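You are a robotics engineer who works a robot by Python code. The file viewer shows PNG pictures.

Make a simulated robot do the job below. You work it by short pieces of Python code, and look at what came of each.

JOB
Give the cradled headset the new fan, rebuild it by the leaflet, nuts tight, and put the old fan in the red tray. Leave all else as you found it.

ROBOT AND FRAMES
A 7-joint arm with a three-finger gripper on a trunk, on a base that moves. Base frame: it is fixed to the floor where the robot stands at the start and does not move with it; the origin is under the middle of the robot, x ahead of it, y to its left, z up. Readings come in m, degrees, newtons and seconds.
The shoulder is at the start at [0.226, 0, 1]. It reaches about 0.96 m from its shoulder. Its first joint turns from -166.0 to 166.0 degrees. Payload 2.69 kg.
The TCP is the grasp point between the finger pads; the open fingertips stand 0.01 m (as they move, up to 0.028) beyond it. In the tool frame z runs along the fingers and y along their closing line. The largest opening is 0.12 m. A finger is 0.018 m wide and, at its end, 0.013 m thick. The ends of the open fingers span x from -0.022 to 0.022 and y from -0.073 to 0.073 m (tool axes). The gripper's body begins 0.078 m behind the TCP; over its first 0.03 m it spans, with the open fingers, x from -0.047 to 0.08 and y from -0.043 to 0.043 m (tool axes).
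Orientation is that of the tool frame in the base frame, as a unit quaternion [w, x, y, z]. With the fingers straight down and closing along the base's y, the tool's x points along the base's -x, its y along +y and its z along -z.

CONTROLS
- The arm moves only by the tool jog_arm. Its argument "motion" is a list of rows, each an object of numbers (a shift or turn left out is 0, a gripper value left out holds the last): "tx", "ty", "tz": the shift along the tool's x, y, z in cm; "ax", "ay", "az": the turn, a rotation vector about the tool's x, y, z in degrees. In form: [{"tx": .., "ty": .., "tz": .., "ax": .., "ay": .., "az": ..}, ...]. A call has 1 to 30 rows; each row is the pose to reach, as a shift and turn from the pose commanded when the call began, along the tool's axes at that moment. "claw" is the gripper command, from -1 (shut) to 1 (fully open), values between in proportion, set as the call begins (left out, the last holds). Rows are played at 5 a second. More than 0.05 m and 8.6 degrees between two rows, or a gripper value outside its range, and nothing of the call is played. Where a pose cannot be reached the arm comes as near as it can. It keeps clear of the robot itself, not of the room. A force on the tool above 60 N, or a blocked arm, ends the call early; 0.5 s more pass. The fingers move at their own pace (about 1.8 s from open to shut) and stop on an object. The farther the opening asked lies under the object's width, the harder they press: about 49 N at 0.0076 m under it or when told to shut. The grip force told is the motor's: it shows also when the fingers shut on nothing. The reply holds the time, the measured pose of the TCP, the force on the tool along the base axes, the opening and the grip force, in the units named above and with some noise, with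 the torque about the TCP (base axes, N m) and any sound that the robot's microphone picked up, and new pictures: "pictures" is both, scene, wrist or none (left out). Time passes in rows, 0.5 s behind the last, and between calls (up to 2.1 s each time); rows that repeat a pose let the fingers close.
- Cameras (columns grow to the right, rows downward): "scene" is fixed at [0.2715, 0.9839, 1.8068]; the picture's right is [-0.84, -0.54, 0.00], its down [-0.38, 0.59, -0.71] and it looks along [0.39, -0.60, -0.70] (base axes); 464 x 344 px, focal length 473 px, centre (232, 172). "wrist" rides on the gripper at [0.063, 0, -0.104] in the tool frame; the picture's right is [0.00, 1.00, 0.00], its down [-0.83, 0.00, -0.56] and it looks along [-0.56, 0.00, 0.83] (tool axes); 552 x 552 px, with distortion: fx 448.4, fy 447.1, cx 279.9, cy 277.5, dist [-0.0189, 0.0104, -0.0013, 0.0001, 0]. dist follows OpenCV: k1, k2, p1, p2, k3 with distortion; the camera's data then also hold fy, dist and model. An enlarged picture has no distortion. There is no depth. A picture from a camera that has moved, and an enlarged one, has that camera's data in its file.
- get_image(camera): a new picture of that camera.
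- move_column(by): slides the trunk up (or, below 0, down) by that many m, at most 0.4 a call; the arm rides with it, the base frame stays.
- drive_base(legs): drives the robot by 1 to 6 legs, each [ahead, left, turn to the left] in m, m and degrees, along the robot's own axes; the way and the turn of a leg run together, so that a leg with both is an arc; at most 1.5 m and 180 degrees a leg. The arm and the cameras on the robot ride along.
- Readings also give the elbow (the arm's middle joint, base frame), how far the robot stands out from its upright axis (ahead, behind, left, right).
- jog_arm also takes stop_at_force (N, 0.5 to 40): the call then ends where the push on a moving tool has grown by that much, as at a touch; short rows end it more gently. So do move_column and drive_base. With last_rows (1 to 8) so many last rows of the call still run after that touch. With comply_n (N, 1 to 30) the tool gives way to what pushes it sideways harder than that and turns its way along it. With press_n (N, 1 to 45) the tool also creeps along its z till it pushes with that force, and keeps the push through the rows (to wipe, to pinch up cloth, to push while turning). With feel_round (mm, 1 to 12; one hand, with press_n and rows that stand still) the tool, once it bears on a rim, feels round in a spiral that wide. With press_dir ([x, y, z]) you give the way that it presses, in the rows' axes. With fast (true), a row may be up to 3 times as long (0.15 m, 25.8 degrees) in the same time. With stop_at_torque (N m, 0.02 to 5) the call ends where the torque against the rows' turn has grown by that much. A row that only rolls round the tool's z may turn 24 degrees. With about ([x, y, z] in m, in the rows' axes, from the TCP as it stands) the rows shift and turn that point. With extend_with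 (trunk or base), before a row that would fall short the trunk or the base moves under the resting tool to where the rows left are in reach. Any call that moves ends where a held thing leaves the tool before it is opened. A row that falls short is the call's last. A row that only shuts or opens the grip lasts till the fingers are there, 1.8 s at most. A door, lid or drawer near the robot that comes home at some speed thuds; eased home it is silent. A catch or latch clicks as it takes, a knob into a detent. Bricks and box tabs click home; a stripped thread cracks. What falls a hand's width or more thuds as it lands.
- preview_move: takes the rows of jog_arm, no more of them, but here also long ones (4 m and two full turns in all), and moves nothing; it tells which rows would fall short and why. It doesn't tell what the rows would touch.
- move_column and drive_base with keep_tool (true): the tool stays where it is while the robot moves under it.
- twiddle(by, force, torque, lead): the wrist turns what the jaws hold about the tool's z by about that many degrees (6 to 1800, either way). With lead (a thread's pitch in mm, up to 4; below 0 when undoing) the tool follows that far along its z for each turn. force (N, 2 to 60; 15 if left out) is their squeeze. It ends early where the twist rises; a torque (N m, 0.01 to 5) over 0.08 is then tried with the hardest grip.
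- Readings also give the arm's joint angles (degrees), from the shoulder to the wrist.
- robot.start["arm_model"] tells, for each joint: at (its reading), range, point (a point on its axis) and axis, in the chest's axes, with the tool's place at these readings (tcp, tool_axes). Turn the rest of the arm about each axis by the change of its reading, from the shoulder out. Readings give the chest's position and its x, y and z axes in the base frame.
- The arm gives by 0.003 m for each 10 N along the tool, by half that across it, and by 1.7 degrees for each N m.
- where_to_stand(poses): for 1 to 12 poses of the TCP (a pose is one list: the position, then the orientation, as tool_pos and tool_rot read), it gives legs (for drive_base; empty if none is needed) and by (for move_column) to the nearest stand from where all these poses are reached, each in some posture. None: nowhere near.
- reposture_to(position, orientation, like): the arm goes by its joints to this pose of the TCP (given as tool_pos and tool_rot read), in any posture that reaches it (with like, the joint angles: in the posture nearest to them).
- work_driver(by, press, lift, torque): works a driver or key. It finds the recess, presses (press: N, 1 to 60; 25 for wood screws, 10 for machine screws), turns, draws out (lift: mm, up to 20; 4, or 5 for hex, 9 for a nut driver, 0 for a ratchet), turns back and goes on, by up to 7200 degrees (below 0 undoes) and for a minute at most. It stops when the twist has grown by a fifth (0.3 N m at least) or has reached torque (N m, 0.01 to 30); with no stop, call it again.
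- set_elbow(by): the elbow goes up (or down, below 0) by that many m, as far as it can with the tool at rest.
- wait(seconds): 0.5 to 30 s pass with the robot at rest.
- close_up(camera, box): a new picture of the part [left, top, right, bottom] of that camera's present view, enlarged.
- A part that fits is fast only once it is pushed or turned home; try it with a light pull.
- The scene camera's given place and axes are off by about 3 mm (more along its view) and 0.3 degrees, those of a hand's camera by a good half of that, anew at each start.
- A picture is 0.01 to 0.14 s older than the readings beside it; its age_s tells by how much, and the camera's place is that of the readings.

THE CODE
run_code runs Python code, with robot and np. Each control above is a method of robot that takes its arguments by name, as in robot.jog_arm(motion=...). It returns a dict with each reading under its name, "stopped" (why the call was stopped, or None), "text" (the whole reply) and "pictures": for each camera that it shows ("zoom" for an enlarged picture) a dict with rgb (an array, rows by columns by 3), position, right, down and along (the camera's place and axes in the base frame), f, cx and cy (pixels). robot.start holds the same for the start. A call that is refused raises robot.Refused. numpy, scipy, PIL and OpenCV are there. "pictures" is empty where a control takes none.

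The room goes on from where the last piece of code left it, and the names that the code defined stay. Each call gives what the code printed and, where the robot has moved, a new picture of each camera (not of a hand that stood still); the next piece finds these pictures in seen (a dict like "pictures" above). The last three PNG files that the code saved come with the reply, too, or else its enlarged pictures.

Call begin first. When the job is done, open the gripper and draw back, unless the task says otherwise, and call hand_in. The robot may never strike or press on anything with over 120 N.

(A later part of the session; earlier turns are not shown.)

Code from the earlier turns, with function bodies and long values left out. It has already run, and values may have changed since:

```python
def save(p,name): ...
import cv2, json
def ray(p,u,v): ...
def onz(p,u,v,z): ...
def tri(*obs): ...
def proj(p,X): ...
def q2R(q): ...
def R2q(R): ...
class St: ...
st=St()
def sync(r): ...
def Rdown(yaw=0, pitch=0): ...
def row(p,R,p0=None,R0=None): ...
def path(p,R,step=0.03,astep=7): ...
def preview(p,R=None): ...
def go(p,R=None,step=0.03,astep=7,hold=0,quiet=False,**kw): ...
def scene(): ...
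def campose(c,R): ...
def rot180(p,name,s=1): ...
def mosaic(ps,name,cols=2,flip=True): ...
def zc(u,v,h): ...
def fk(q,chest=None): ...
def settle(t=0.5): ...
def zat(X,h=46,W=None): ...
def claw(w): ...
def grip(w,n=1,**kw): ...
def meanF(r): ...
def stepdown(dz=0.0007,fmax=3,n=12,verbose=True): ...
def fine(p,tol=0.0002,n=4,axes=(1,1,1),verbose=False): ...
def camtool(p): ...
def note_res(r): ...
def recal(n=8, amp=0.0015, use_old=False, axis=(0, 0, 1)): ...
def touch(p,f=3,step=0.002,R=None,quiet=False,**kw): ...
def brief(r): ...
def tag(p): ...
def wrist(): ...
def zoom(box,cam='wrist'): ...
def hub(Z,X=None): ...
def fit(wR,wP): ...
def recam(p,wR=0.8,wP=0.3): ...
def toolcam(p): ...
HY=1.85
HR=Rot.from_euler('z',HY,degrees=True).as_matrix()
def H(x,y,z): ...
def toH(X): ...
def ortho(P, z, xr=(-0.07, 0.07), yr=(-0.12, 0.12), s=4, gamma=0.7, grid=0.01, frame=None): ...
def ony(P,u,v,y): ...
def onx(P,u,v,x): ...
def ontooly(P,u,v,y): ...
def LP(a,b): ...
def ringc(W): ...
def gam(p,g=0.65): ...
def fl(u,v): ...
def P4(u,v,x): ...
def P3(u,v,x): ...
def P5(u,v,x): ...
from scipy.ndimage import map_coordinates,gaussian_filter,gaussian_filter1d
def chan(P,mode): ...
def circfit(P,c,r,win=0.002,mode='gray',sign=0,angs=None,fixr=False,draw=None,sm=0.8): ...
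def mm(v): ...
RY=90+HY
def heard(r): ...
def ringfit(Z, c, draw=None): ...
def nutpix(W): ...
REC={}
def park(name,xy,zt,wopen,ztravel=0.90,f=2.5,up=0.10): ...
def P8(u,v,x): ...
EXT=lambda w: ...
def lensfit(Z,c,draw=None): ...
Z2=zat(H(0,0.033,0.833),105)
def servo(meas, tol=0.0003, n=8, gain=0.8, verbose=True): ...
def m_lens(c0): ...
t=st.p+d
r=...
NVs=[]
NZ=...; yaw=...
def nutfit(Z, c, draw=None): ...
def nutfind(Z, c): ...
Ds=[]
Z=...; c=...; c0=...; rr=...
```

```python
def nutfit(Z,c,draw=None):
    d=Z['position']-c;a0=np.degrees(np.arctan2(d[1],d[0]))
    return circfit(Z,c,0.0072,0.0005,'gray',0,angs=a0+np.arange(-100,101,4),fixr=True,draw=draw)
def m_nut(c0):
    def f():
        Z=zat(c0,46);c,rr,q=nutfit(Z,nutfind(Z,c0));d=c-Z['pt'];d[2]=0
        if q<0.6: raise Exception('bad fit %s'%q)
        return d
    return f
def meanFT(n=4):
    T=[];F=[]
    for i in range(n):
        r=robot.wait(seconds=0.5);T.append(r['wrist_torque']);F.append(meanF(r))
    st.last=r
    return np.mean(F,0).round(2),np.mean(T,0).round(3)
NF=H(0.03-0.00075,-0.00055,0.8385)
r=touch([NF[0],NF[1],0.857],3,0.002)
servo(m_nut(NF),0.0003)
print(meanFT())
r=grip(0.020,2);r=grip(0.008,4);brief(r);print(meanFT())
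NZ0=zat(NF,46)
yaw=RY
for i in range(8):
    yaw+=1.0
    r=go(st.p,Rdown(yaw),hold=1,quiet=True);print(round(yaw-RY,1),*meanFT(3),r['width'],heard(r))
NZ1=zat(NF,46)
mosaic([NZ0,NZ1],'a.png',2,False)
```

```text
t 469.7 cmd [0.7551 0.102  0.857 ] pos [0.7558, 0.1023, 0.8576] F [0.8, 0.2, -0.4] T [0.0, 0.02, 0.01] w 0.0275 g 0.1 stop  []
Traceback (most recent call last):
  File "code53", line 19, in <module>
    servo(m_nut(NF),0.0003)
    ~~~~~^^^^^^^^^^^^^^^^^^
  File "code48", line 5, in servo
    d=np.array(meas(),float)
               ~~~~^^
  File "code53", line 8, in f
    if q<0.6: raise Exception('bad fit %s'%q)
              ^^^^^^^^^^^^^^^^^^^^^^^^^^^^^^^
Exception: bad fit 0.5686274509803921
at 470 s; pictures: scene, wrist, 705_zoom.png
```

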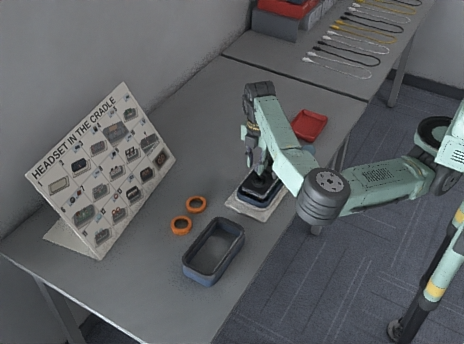

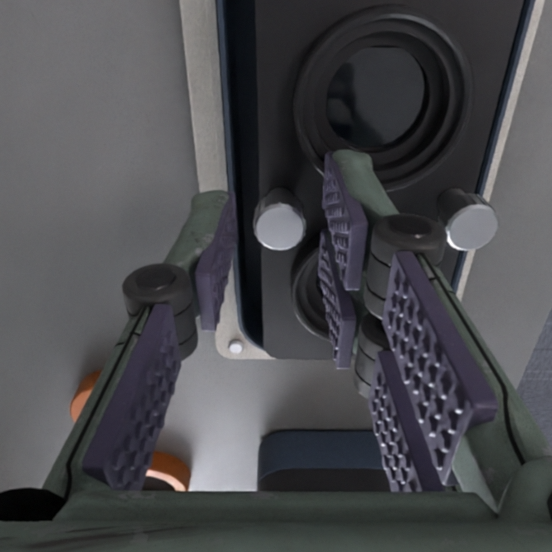

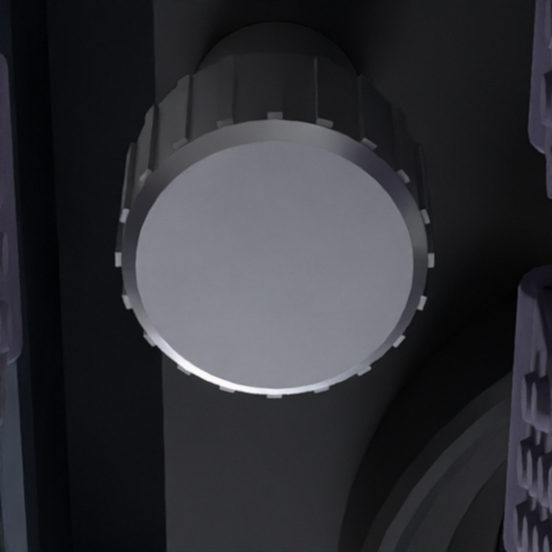

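```python
from scipy.optimize import minimize
def circ(r,dz=0,angs=None,c=(0,0)):
    a=np.radians(np.arange(0,360,4) if angs is None else np.array(angs))
    n=np.stack([np.cos(a),np.sin(a),0*a],-1)
    return n*r+[c[0],c[1],dz],n
def edgesearch(P,c,model,win=0.0025,mode='log',eps=0.00012,sm=1.2,clip=8,draw=None,zfree=False,step=0.00015):
    pts=np.concatenate([m[0] for m in model]);nn=np.concatenate([m[1] for m in model])
    g=gaussian_filter(chan(P,mode),sm);c=np.array(c,float)
    def E(C):
        C=np.atleast_2d(C)[:,None,:]
        a=proj(P,C+pts+nn*eps);b=proj(P,C+pts-nn*eps)
        d=map_coordinates(g,[a[...,1],a[...,0]],order=1,mode='nearest')-map_coordinates(g,[b[...,1],b[...,0]],order=1,mode='nearest')
        return np.tanh(np.abs(d)/clip).mean(1)
    s=np.arange(-win,win+1e-9,step);G=np.stack(np.meshgrid(s,s),-1).reshape(-1,2)
    C=c+np.c_[G,np.zeros(len(G))];e=E(C);c=C[e.argmax()]
    k=3 if zfree else 2
    f=lambda x:-E(c+np.r_[x,np.zeros(3-k)]*0.001)[0]
    o=minimize(f,np.zeros(k),method='Nelder-Mead',options=dict(initial_simplex=np.vstack([np.zeros(k),np.eye(k)*0.1]),xatol=0.005,fatol=1e-5))
    c=c+np.r_[o.x,np.zeros(3-k)]*0.001
    if draw is not None:
        for q in proj(P,c+pts): cv2.circle(draw,(int(round(q[0])),int(round(q[1]))),1,(0,255,0),-1)
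    return c,-o.fun
def nutloc(Z,c0,draw=None,zfree=False,win=0.0025):
    d=Z['position']-c0;a0=np.degrees(np.arctan2(d[1],d[0]))
    return edgesearch(Z,c0,[circ(0.0072),circ(0.008,-0.0008,a0+np.arange(-130,131,4))],draw=draw,zfree=zfree,win=win)
def m_nut(c0):
    def f():
        Z=zat(c0,46);c,q=nutloc(Z,c0);d=c-Z['pt'];d[2]=0
        if q<0.35: raise Exception('bad fit %s'%q)
        return d
    return f
Z=zat(NF,46);D=Z['rgb'].copy();c,q=nutloc(Z,NF,D);print(mm(HR.T@(c-Z['pt'])),q);c,q=nutloc(Z,NF,None,True);print(mm(HR.T@(c-Z['pt'])),q)
save(dict(rgb=D),'a.png')
```

```text
[ -0.01  -0.43 -18.78] 0.880426824092865
[ -0.03  -0.81 -18.11] 0.8898758292198181
at 470 s; pictures: a.png
```

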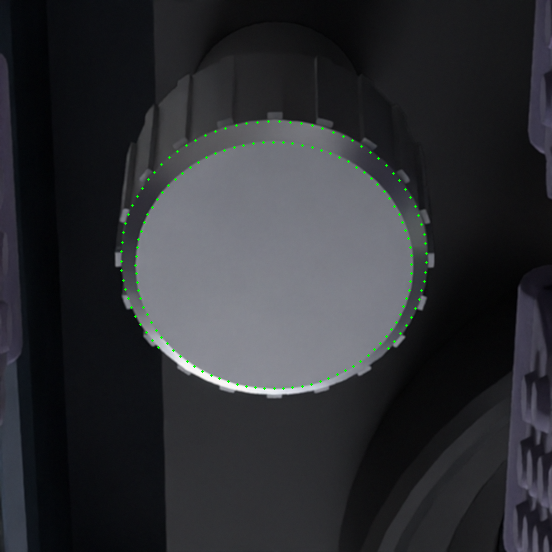

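```python
print(meanFT())
r=grip(0.020,2);r=grip(0.008,4);brief(r);print(meanFT())
NZ0=zat(NF,46)
yaw=RY
for i in range(8):
    yaw+=1.0
    r=go(st.p,Rdown(yaw),hold=1,quiet=True);print(round(yaw-RY,1),*meanFT(3),r['width'],heard(r))
NZ1=zat(NF,46)
mosaic([NZ0,NZ1],'a.png',2,False)
```

```text
(array([ 0.16, -0.05, -0.06]), array([0.005, 0.008, 0.005]))
t 474.1 cmd [0.7551 0.102  0.857 ] pos [0.7553, 0.1021, 0.8577] F [-1.2, 0.3, -0.1] T [0.03, 0.03, -0.02] w 0.0152 g 35.1 stop  ['mean force: [-0.3, -0.06, -0.03]']
(array([-0.91, -0.38, -0.15]), array([ 0.02 ,  0.028, -0.008]))
1.0 [-0.12 -0.01 -0.06] [ 0.003  0.    -0.013] 0.0152 []
2.0 [-0.05  0.04 -0.04] [ 0.003 -0.003 -0.017] 0.0152 []
3.0 [-0.32  0.14  0.08] [-0.003 -0.01  -0.023] 0.0152 []
4.0 [ 0.21  0.2  -0.05] [ 0.003  0.003 -0.013] 0.0152 []
5.0 [-0.32  0.72 -0.05] [ 0.04   0.013 -0.013] 0.0152 []
6.0 [-0.1   0.13  0.07] [-0.007 -0.007 -0.023] 0.0152 []
7.0 [0.11 0.29 0.2 ] [-0.007  0.003 -0.02 ] 0.0152 []
8.0 [-0.08  0.11 -0.12] [-0.01   0.003 -0.023] 0.0152 []
at 492 s; pictures: scene, wrist, a.png
```

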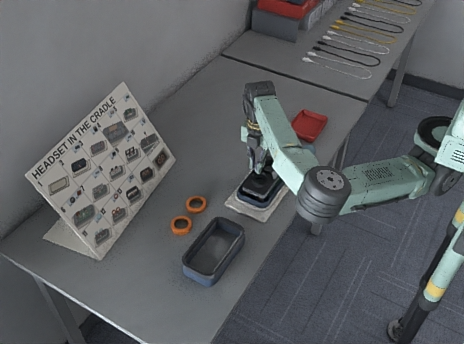

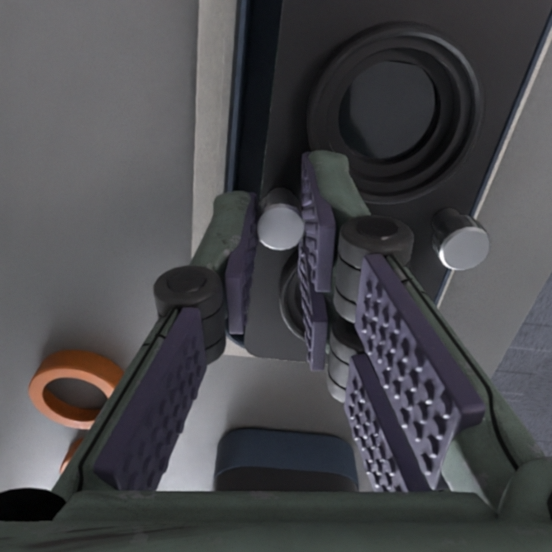

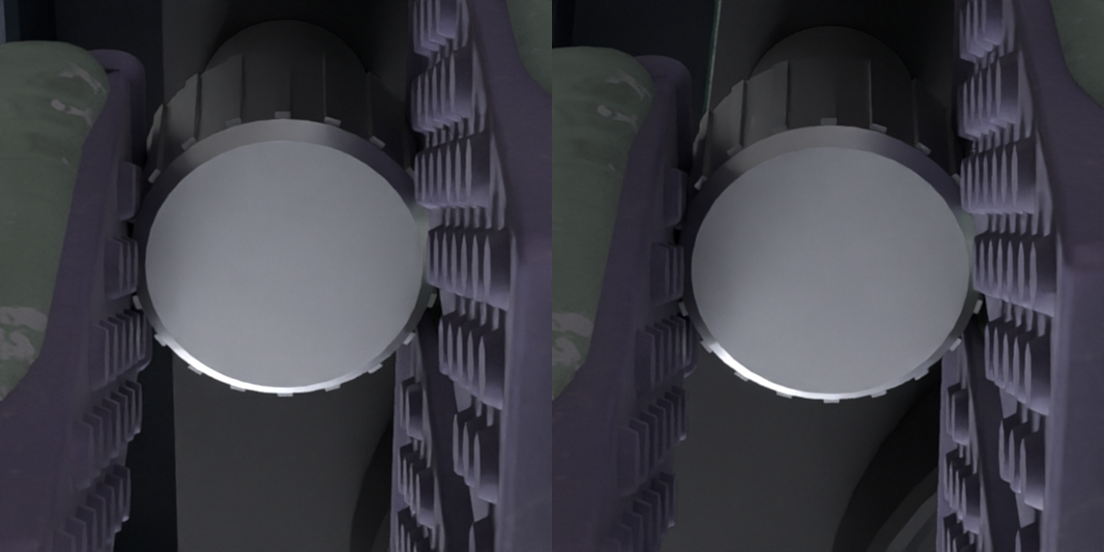

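```python
p_before=st.p.copy();R_before=st.R.copy()
r=robot.twiddle(by=-360,force=15,torque=0.15,lead=-1.0);print(r['text'])
Rn=q2R(r['tool_rot']);yw=np.degrees(np.arctan2(-Rn[1,0],-Rn[0,0]));print('yaw',yw,'dp',mm(np.array(r['tool_pos'])-p_before))
```

```text
time: 513.1
tool_pos: [0.755, 0.101, 0.8578]
tool_rot: [-0.002, 0.647, 0.762, -0.001]
contact_force: [0.0, -0.2, 0.6]
mean force: [-0.04, 0.06, 0.21]
wrist_torque: [-0.03, -0.03, 0.0]
width: 0.0231
grip_force: 0.0
joint angles: [-67.6, 103.3, 84.7, 110.7, 75.4, 90.3, -143.1]
elbow: [0.4711, 0.3268, 1.0841]
trunk travel left (down, up): [-0.574, 0.039]
robot x, y, heading: [0.0813, 0.0179, -0.0]
stands out: [0.727, 0.306, 0.383, 0.306]
chest position: [0.2075, 0.0182, 0.9966]
chest axes: [[1.0, -0.0009, 0.0], [0.0009, 1.0, 0.0], [0.0, 0.0, 1.0]]
fingers rolled: -360.0
strokes: 3
yaw -80.66813896254614 dp [-0.05 -0.99  0.8 ]
at 513 s; pictures: scene, wrist
```

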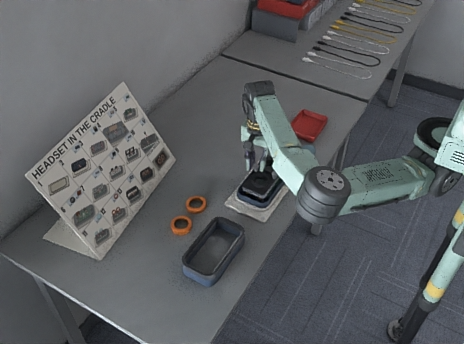

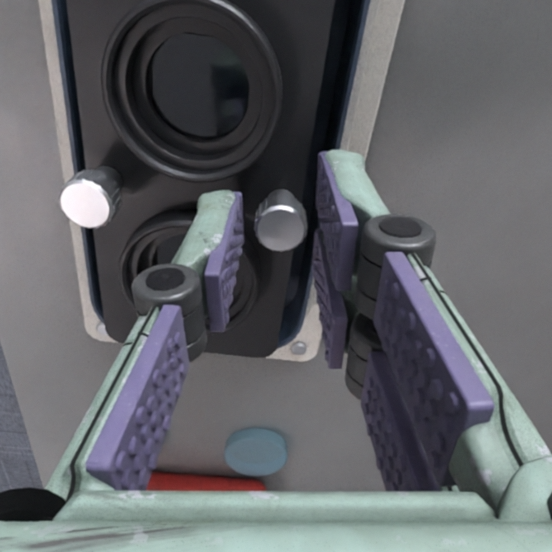

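```python
def yawof(R):
    y=np.degrees(np.arctan2(-R[1,0],-R[0,0]));return y
def yawnow():
    y=yawof(st.R);q=st.last['joint angles'];guess=135-q[6]
    return y+360*np.round((guess-y)/360)
def turnto(yaw,p=None,**kw):
    y0=yawnow();p=st.p.copy() if p is None else np.array(p);p0=st.p.copy()
    n=max(1,int(np.ceil(abs(yaw-y0)/90)))
    for i in range(1,n+1): r=go(p0+(p-p0)*i/n,Rdown(y0+(yaw-y0)*i/n),quiet=True,**kw)
    return r
def resync(r,keepxy=None):
    sync(r);st.R=Rdown(yawof(st.R))
    if keepxy is not None: st.p[:2]=keepxy[:2]
def twonuts(zs=(0.8385,0.8385),show=None):
    W=wrist();out=[]
    for s,z in zip((1,-1),zs):
        c0=H(s*0.03-0.0005,-0.0005,z);Z=zat(c0,46,W);D=Z['rgb'].copy();c,q=nutloc(Z,c0,D,win=0.003);out.append(toH(c))
        if show is not None: show.append(dict(rgb=D))
        print(' nut',s,mm(toH(c)),round(q,2))
    return out
resync(r,p_before);print(yawnow())
S=[];twonuts(show=S)
p_before=st.p.copy()
r=robot.twiddle(by=-720,force=15,torque=0.15,lead=-1.0);brief(r);resync(r,p_before);print(yawnow(),mm(st.p-p_before))
twonuts(show=S);mosaic(S,'a.png',2,False)
```

```text
279.33186103745385
 nut 1 [ 29.94  -1.16 838.5 ] 0.89
 nut -1 [-30.32  -0.75 838.5 ] 0.93
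t 565.9 cmd [0.7551 0.102  0.8578] pos [0.7539, 0.1022, 0.8595] F [-0.5, 0.7, 0.4] T [0.0, 0.0, -0.01] w 0.0221 g 0.0 stop  ['mean force: [0.0, -0.24, 0.11]', 'fingers rolled: -720.0', 'strokes: 5']
279.1702958573122 [0.  0.  1.7]
 nut 1 [ 29.91  -1.95 838.5 ] 0.59
 nut -1 [-30.4   -0.56 838.5 ] 0.92
at 566 s; pictures: scene, wrist, a.png
```

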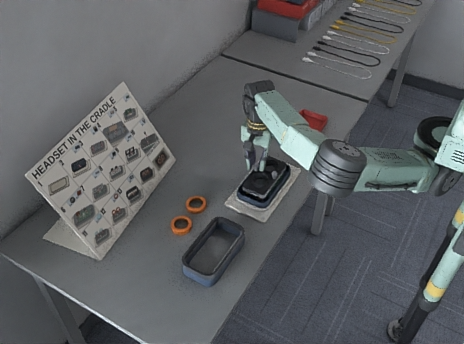

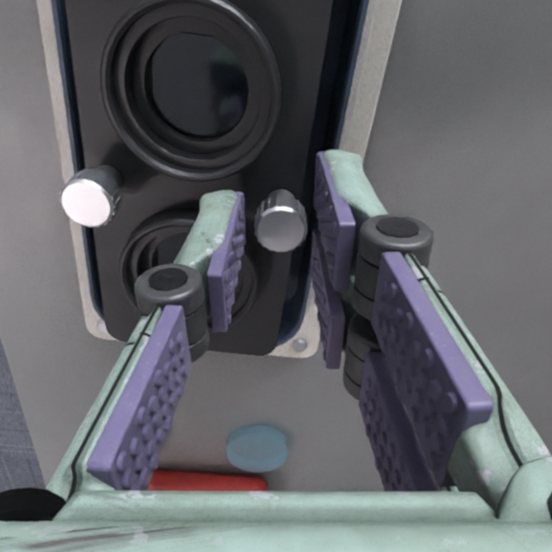

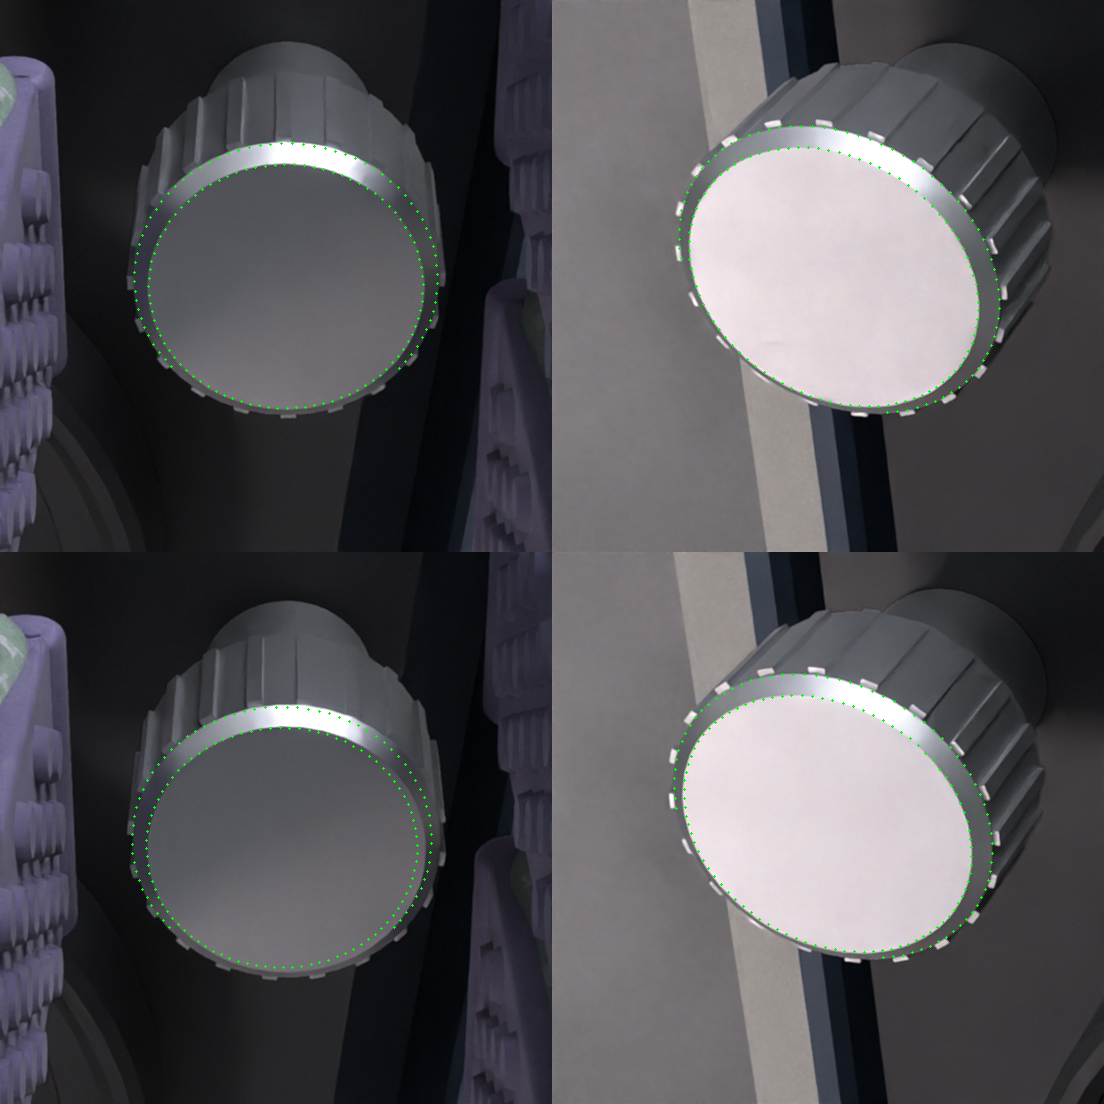

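```python
p_before=st.p.copy()
r=robot.twiddle(by=-1440,force=15,torque=0.15,lead=-0.8);print(r['text']);resync(r,p_before);print(yawnow(),mm(st.p-p_before))
Z=zoom([220,150,340,270]);save(Z,'a.png')
```

```text
time: 593.0
tool_pos: [0.7528, 0.102, 0.865]
tool_rot: [0.006, 0.582, 0.813, -0.005]
contact_force: [0.1, 0.1, -0.1]
wrist_torque: [-0.02, 0.0, 0.0]
width: 0.0145
grip_force: 48.9
joint angles: [-67.3, 97.0, 79.5, 111.0, 79.3, 96.6, -153.8]
elbow: [0.4764, 0.3319, 1.0466]
trunk travel left (down, up): [-0.575, 0.038]
robot x, y, heading: [0.0813, 0.0179, -0.0]
stands out: [0.724, 0.306, 0.384, 0.306]
chest position: [0.2072, 0.0173, 0.9969]
chest axes: [[1.0, -0.0009, 0.0], [0.0009, 1.0, 0.0], [0.0, 0.0, 1.0]]
fingers rolled: -371.0
strokes: 3
stopped: it has come off its thread and is still held
288.8052487161558 [0.  0.  5.5]
at 593 s; pictures: scene, wrist, a.png
```

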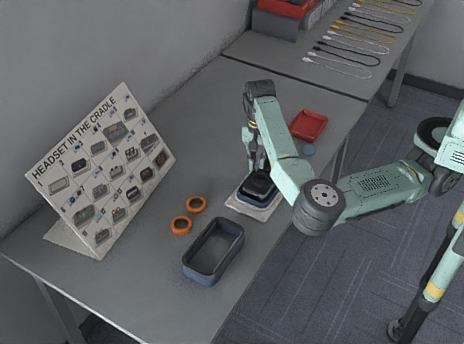

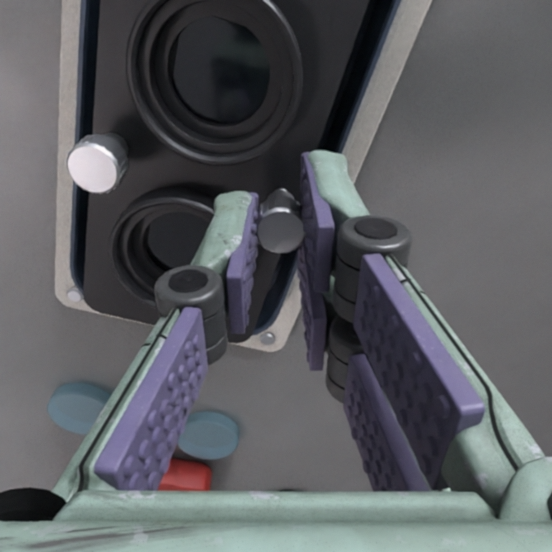

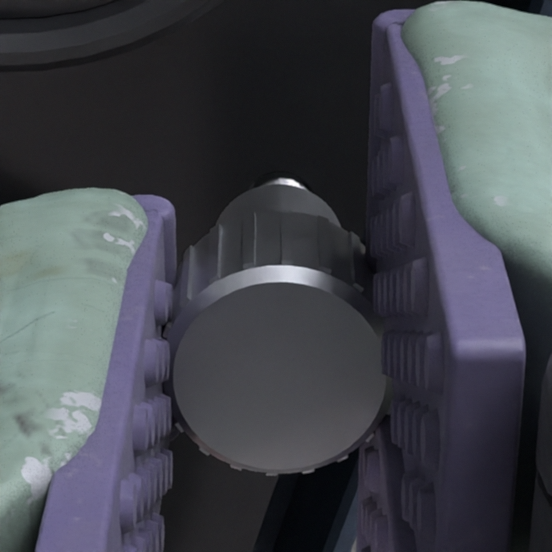

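```python
sync(st.last if False else r)
r=touch(st.p+[0,0,0.02],3,0.002)
recal(8)
turnto(270+HY,H(0.03,0,0.90))
turnto(RY,H(0.03,-0.03,0.90))
recal(8)
Z=zoom([220,150,340,270]);REC['nutF_hand']=Z
T=toolcam(Z);D=Z['rgb'].copy()
def nut_inhand(Z,D=None,z0=0.0185):
    T=toolcam(Z)
    # tool frame has z down: mirror the model
    m1=circ(0.0072);m2=circ(0.008,0.0008,np.arange(-130,131,4))
    return edgesearch(T,np.array([0,0,z0]),[m1,m2],draw=D,zfree=True,win=0.003)
print(nut_inhand(Z,D));save(dict(rgb=D),'a.png')
```

```text
t 595.6 cmd [0.7528 0.102  0.885 ] pos [0.7537, 0.1016, 0.8842] F [0.0, -0.5, 0.3] T [-0.01, 0.05, -0.01] w 0.0145 g 48.4 stop  []
recal mm [ 0.86  0.39 -0.56] deg [0. 0. 0.] sd [0.56 0.69 0.45]
recal mm [ 0.12 -0.15  0.11] deg [ 0.41 -0.07  0.26] sd [0.31 0.36 0.73]
(array([-0.0006,  0.0005,  0.0185]), np.float64(0.8491346836090088))
at 612 s; pictures: scene, wrist, a.png
```

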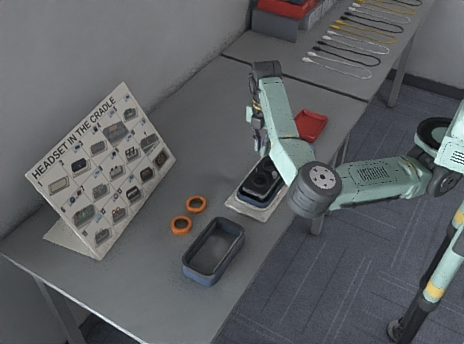

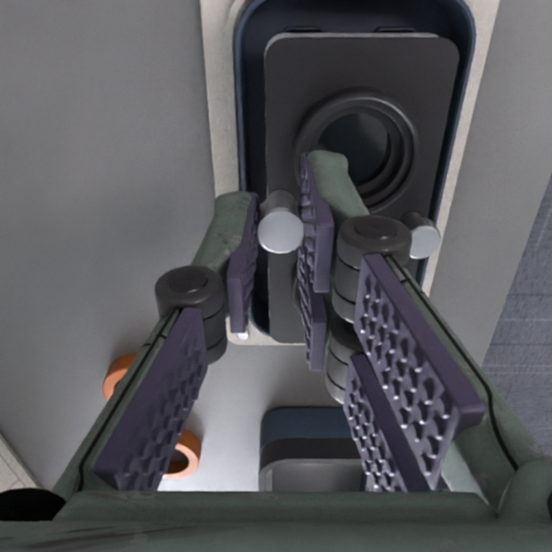

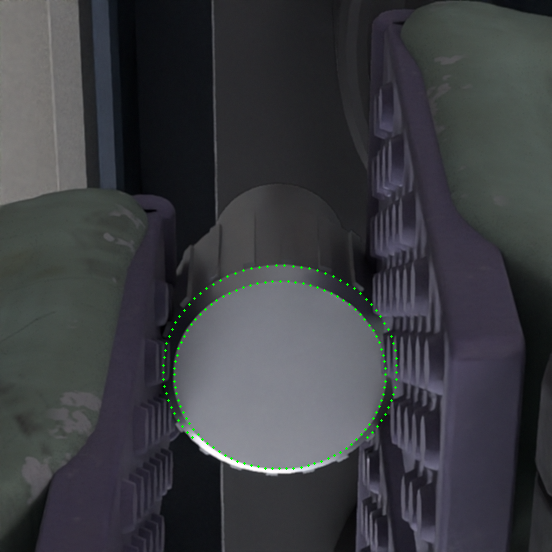

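```python
go(st.p,Rdown(RY),quiet=True)
ok=park('nutF',(0.775,-0.06),0.7992,0.028,f=2.0)
mosaic([REC['nutF_held'],REC['nutF_open'],REC['nutF_above']],'a.png',3,False)
```

```text
t 618.2 cmd [ 0.775  -0.06    0.7978] pos [0.775, -0.0599, 0.7978] F [0.3, 1.3, 1.2] T [0.01, 0.02, -0.01] w 0.0145 g 48.6 stop stopped in row 14: the force on the tool changed by as much as was ask []
rest [-0.53 -0.1   0.06] [0.7751, -0.0599, 0.7978]
at 622 s; pictures: scene, wrist, a.png
```

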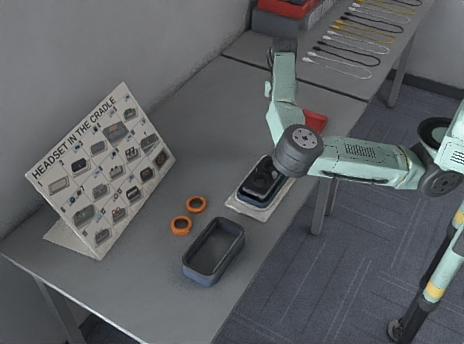

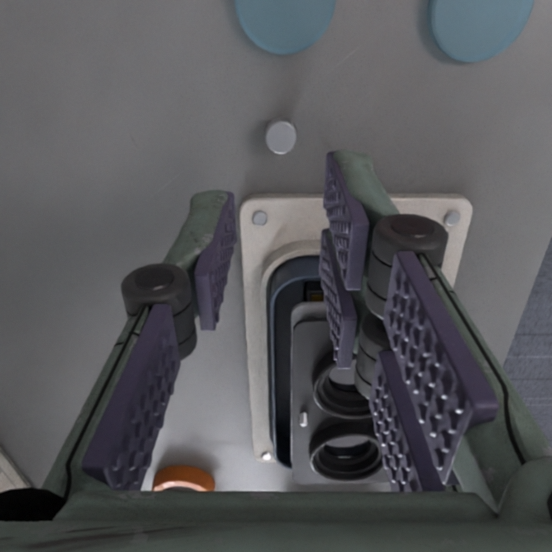

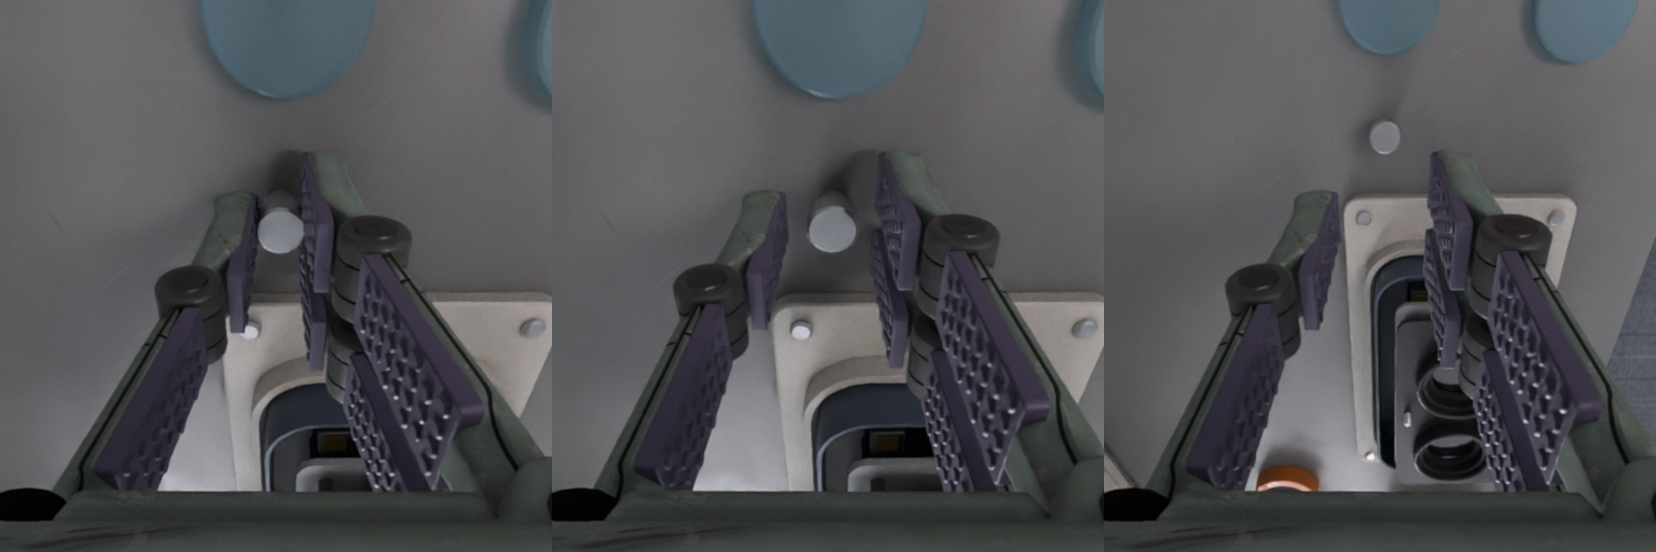

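```python
NN=H(-0.0303,-0.0005,0.8385)
go([NN[0],NN[1],0.895],quiet=True)
go([NN[0],NN[1],0.872],hold=2,quiet=True)
ds=[]
for dy in (0,60,120):
    turnto(RY+dy,hold=2);ds.append(m_nut(NN)());print(mm(HR.T@ds[-1]))
d=np.mean(ds,0);t=st.p+d;t[2]=0.857
r=touch(t,3,0.002)
print(mm(m_nut(NN)()))
p_before=st.p.copy()
r=robot.twiddle(by=-1800,force=15,torque=0.15,lead=-0.8);brief(r);sync(r);print(yawnow(),mm(st.p-p_before),r['tool_rot'])
Z=zoom([220,150,340,270]);save(Z,'a.png')
```

```text
[-2.16 -0.11  0.  ]
[-1.21 -0.35  0.  ]
[-0.94 -0.74  0.  ]
t 631.4 cmd [0.6941 0.0997 0.857 ] pos [0.6942, 0.1008, 0.8574] F [0.1, -0.2, -0.6] T [0.02, 0.0, 0.01] w 0.028 g 0.0 stop  []
[-0.09 -0.18  0.  ]
t 698.4 cmd [0.6941 0.0997 0.857 ] pos [0.6944, 0.1008, 0.8587] F [0.3, -0.4, 0.1] T [-0.03, 0.02, -0.01] w 0.0222 g 0.0 stop  ['mean force: [-0.07, 0.08, -0.3]', 'fingers rolled: -950.0', 'strokes: 6']
261.9726606960887 [0.29 1.13 1.7 ] [0.003, 0.755, 0.656, 0.001]
at 698 s; pictures: scene, wrist, a.png
```

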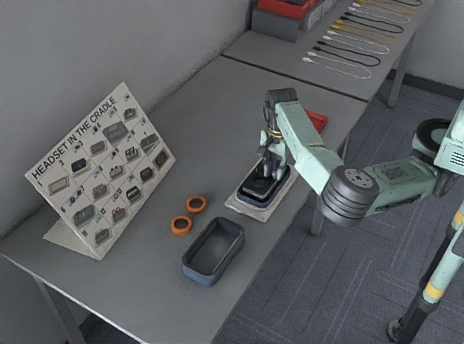

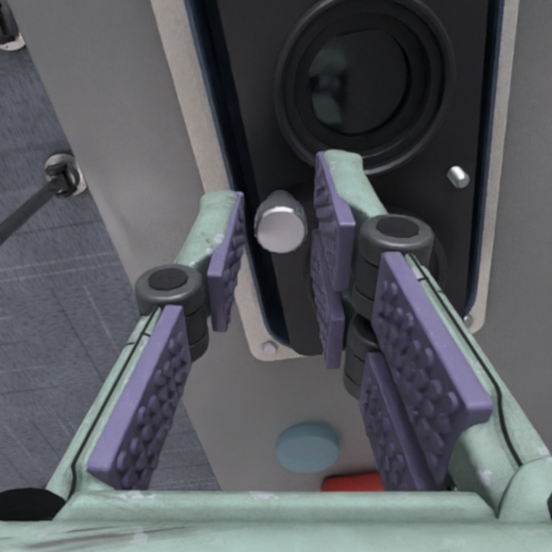

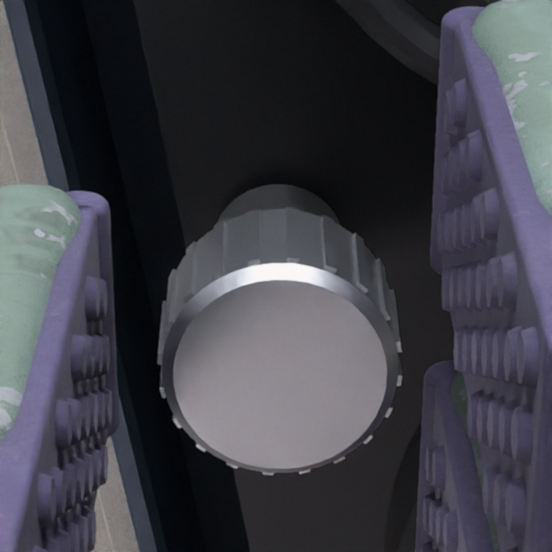

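```python
r=robot.twiddle(by=-900,force=15,torque=0.15,lead=-0.8);brief(r);sync(r);print(yawnow(),mm(st.p-p_before),r['tool_rot'])
Z=zoom([220,150,340,270]);save(Z,'a.png')
```

```text
t 737.3 cmd [0.6944 0.1008 0.8587] pos [0.6939, 0.0994, 0.8646] F [0.1, 0.0, 0.3] T [0.01, 0.01, 0.03] w 0.0146 g 49.1 stop it has come off its thread and is still held ['fingers rolled: -561.0', 'strokes: 4', 'stopped: it has come off its thread and is still held']
282.17920523589174 [-0.21 -0.27  7.6 ] [0.0, 0.628, 0.778, 0.0]
at 737 s; pictures: scene, wrist, a.png
```

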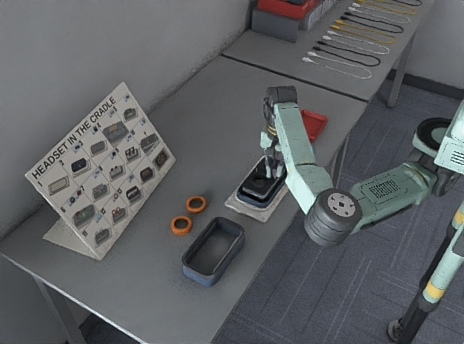

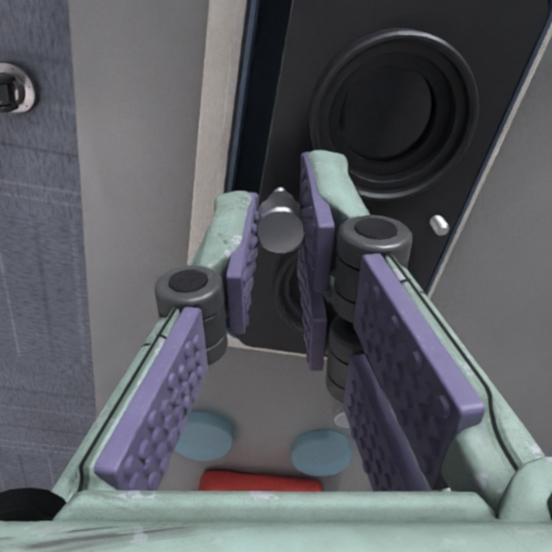

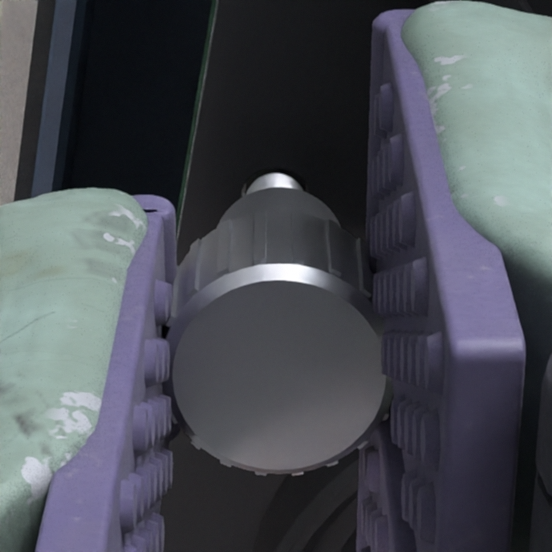

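```python
REC['nutN_off']=Z
r=touch(st.p+[0,0,0.02],3,0.002)
turnto(RY,H(-0.03,-0.03,0.90))
recal(10)
go(st.p,Rdown(RY),quiet=True)
Z=zoom([220,150,340,270]);REC['nutN_hand']=Z;print(nut_inhand(Z))
ok=park('nutN',(0.69,-0.06),0.7985,0.028,f=2.0)
grip(0.12)
SZ=[];CVW=[]
for yaw in (90,0,180,90):
    R=Rdown(yaw+HY)
    turnto(yaw+HY,H(0,0,0.875)+R[:,0]*0.02+[0,0,0.0],hold=2)
    W=wrist();CVW.append(W)
    if len(SZ)<6: SZ+=[zat(H(s*0.03,0,0.822),46,W) for s in (1,-1)]
mosaic([REC['nutN_above']],'a.png',1,False)
mosaic([gam(z) for z in SZ],'b.png',3,False)
```

```text
t 740.0 cmd [0.6939 0.0994 0.8846] pos [0.6942, 0.1003, 0.8849] F [0.2, 0.0, -0.1] T [0.02, -0.03, 0.02] w 0.0146 g 49.5 stop  []
recal mm [-0.07  0.44 -0.23] deg [ 0.17 -0.19  0.11] sd [0.48 0.64 0.51]
(array([-0.    ,  0.0004,  0.0174]), np.float64(0.8708736896514893))
t 759.1 cmd [ 0.69   -0.06    0.7991] pos [0.6899, -0.0608, 0.7991] F [-0.6, 0.3, 0.3] T [0.0, -0.02, -0.04] w 0.0146 g 48.9 stop stopped in row 13: the force on the tool changed by as much as was ask []
rest [ 0.22 -0.2   0.02] [0.6899, -0.0608, 0.7991]
at 778 s; pictures: scene, wrist, a.png, b.png
```

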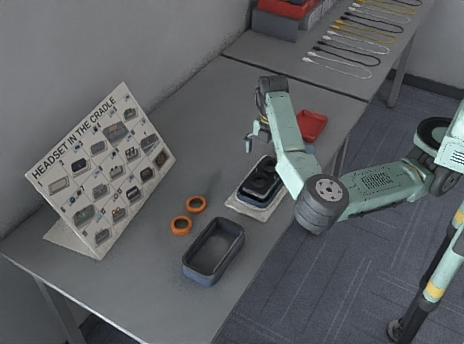

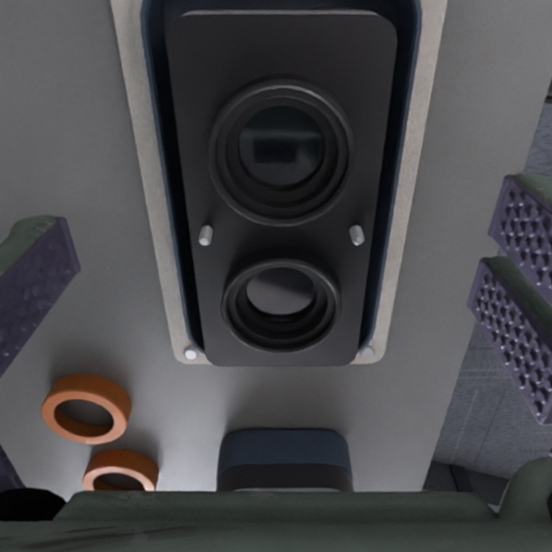

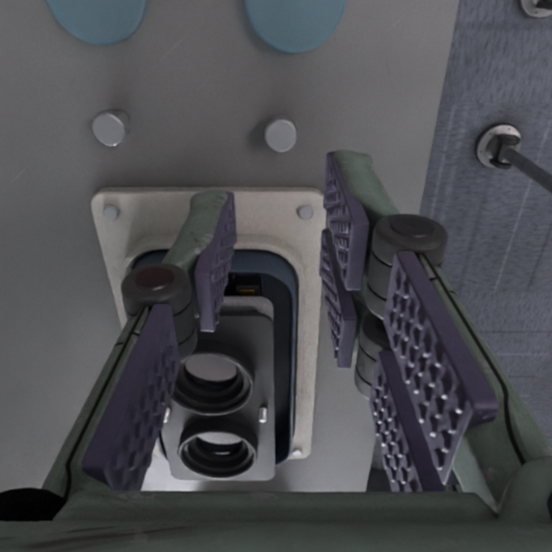

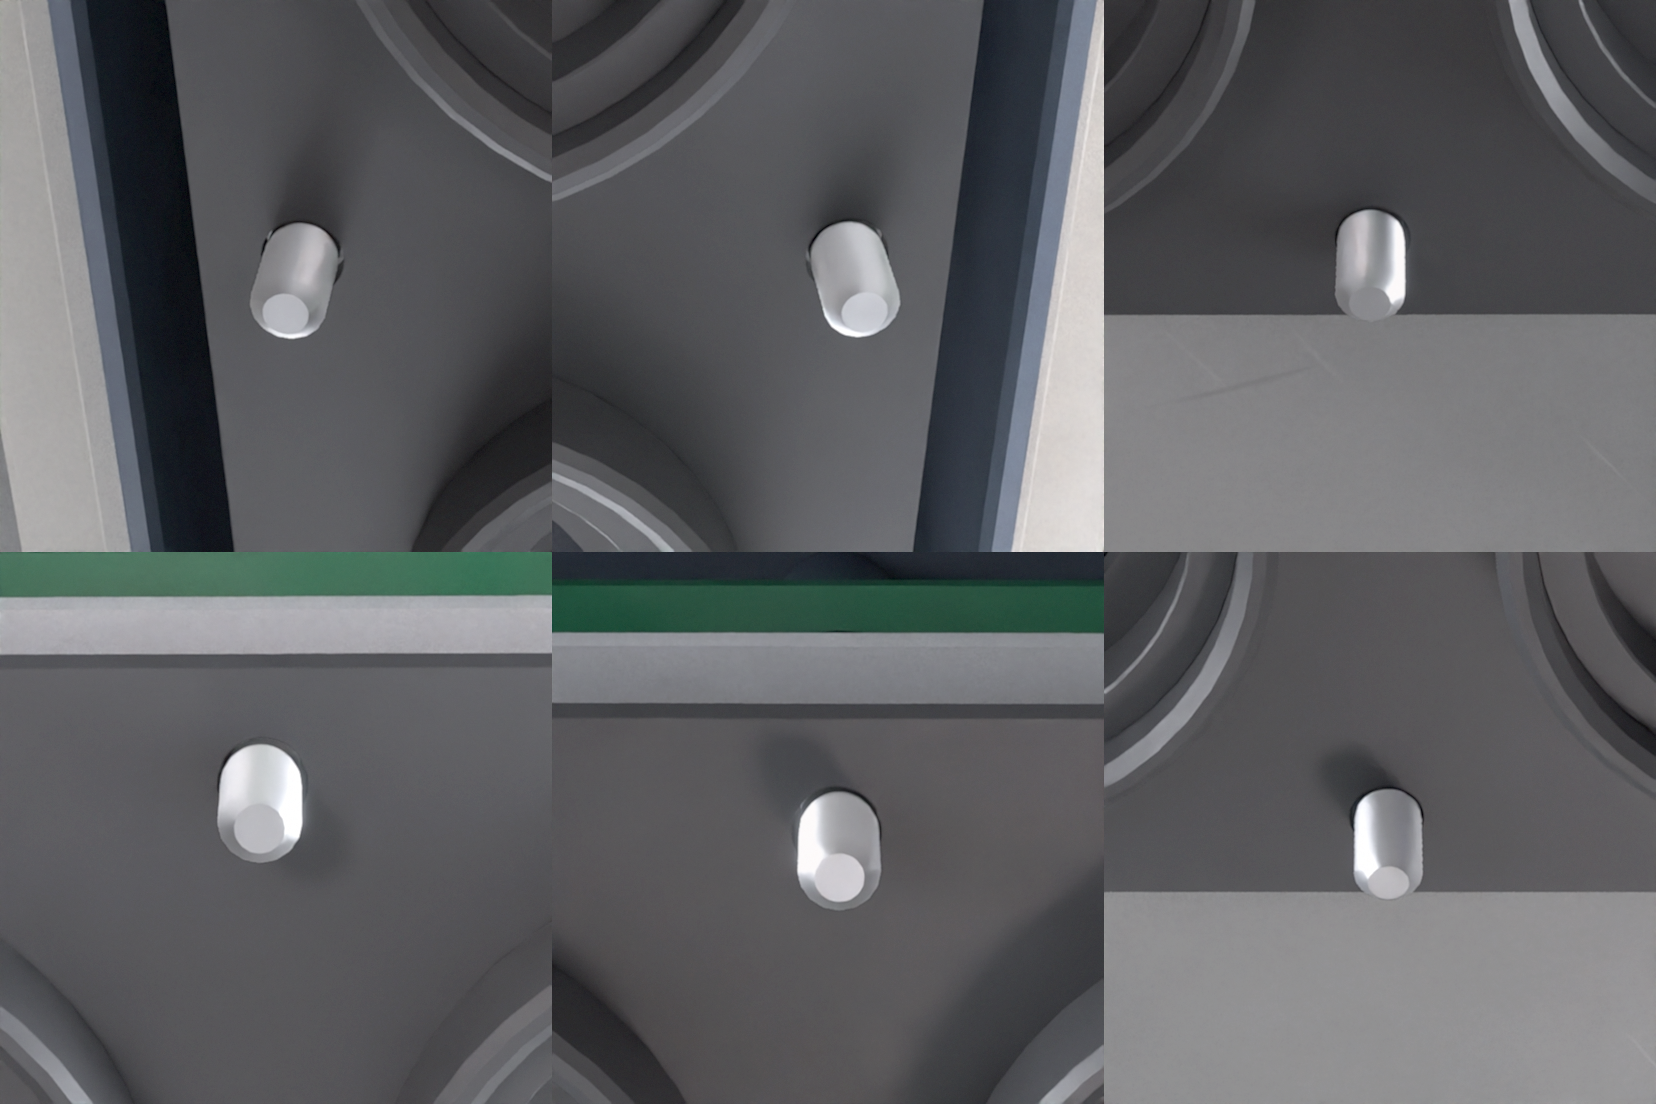

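```python
SFt,e=tri((SZ[0],285,313),(SZ[2],1370-1104,304),(SZ[4],839-552,877-552));print(mm(toH(SFt)),e)
SNt,e=tri((SZ[1],864-552,312),(SZ[3],259,829-552),(SZ[5],1388-1104,883-552));print(mm(toH(SNt)),e)
ZS=(SFt[2]+SNt[2])/2
def studloc(Z,c0,draw=None,win=0.0025):
    return edgesearch(Z,c0,[circ(0.00142,0,np.arange(0,360,12)),circ(0.0024,-0.0014,np.arange(0,360,12))],draw=draw,win=win,eps=0.0001,clip=5)
def studs(show=None,z=None):
    W=wrist();out=[]
    for c0 in (SFt,SNt):
        c0=c0.copy();c0[2]=ZS
        Z=zat(c0,46,W);D=Z['rgb'].copy();c,q=studloc(Z,c0,D);out.append(c)
        if show is not None: show.append(dict(rgb=D))
        print('  stud',mm(toH(c)),round(q,2))
    mid=(out[0]+out[1])/2;v=out[0]-out[1]
    return mid,np.degrees(np.arctan2(v[1],v[0])),np.linalg.norm(v),W
grip(0.090)
go(H(0,0,0.855),Rdown(RY),hold=2,quiet=True)
S=[];mid,a,L,W=studs(S);print(mm(HR.T@(mid-W['pt'])),a,yawof(W['Rt'])-90,mm(L))
mosaic(S,'a.png',2,False)
```

```text
[ 28.7   -0.49 827.28] [0.3, 0.31, 0.16]
[-31.51  -0.48 827.19] [0.38, 0.4, 0.21]
  stud [ 29.06   0.02 827.23] 0.78
  stud [-31.41   0.07 827.23] 0.73
[ -1.07  -0.12 -27.61] 1.8045734673504994 1.803573524997546 60.47
at 780 s; pictures: scene, wrist, a.png
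```

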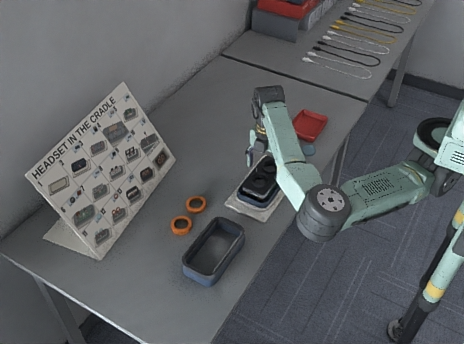

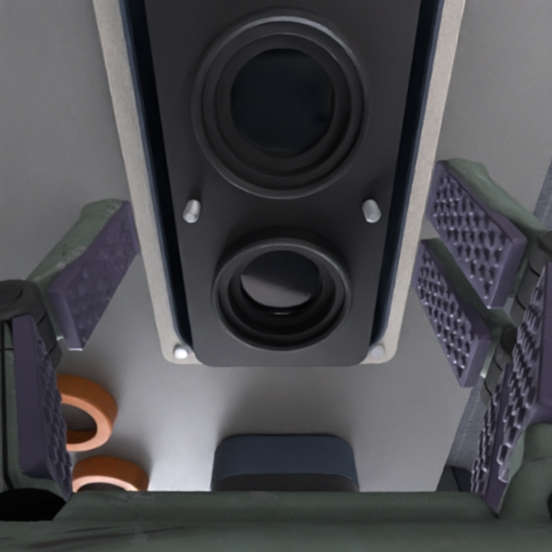

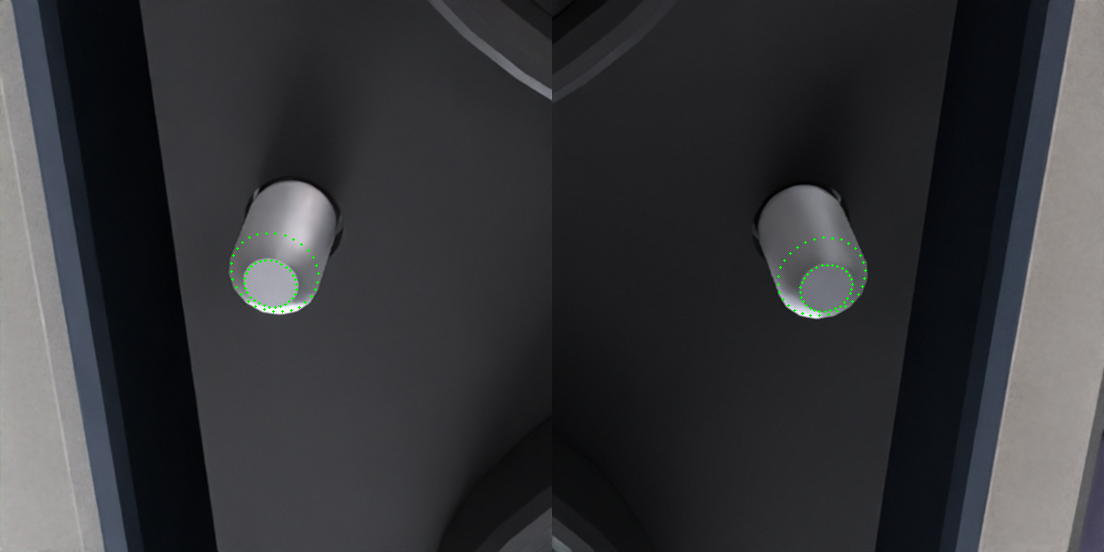

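```python
t=st.p+(mid-W['pt']);t[2]=0.8335
r=touch(t,3,0.002)
def m_studs():
    mid,a,L,W=studs();d=mid-W['pt'];d[2]=0;print('  yaw',round(a-(yawof(W['Rt'])-90),2),'L',mm(L));return d
servo(m_studs,0.0003)
REC['car_pre']=wrist()
r=grip(0.080,2);r=grip(0.070,4);brief(r);print(meanFT())
REC['car_seated']=wrist();CARp=st.p.copy()
S=[];studs(S);REC['car_seated_z']=S
Sa=zoom([230,135,310,215],'scene')
mosaic(S+[Sa],'a.png',3,False)
```

```text
t 782.7 cmd [0.7247 0.1014 0.8335] pos [0.7242, 0.1019, 0.833] F [0.7, 0.7, -0.3] T [0.0, 0.0, 0.01] w 0.09 g 0.2 stop  []
  stud [ 28.96  -0.51 827.23] 0.77
  stud [-31.4   -0.47 827.23] 0.76
  yaw 0.03 L 60.36
  servo [-0.12 -0.31  0.  ]
  stud [ 28.78  -0.9  827.23] 0.76
  stud [-31.4   -0.79 827.23] 0.78
  yaw -0.04 L 60.18
  servo [-0.16 -0.49  0.  ]
  stud [ 28.21  -0.78 827.23] 0.79
  stud [-31.94  -0.73 827.23] 0.79
  yaw -0.02 L 60.15
  servo [-0.64  0.29  0.  ]
  stud [ 29.04  -0.75 827.23] 0.75
  stud [-31.11  -0.52 827.23] 0.75
  yaw -0.12 L 60.15
  servo [ 0.69 -0.03  0.  ]
  stud [ 28.68  -0.95 827.23] 0.76
  stud [-31.58  -0.72 827.23] 0.8
  yaw -0.18 L 60.26
  servo [-0.21 -0.45  0.  ]
  stud [ 29.17  -0.6  827.23] 0.73
  stud [-31.1   -0.52 827.23] 0.75
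  yaw -0.02 L 60.26
  servo [0.05 0.54 0.  ]
  stud [ 29.22  -0.55 827.23] 0.73
  stud [-31.1   -0.41 827.23] 0.76
  yaw -0.09 L 60.33
  servo [0.05 0.29 0.  ]
t 789.5 cmd [0.7244 0.1011 0.8335] pos [0.7235, 0.0997, 0.8326] F [-0.1, -0.1, 0.2] T [-0.02, -0.03, 0.02] w 0.074 g 18.7 stop  ['mean force: [-0.06, 0.16, 0.16]']
(array([-0.03,  0.12,  0.08]), array([ 0.01 ,  0.005, -0.008]))
  stud [ 28.67   0.08 827.23] 0.74
  stud [-31.92   0.26 827.23] 0.77
at 792 s; pictures: scene, wrist, a.png
```

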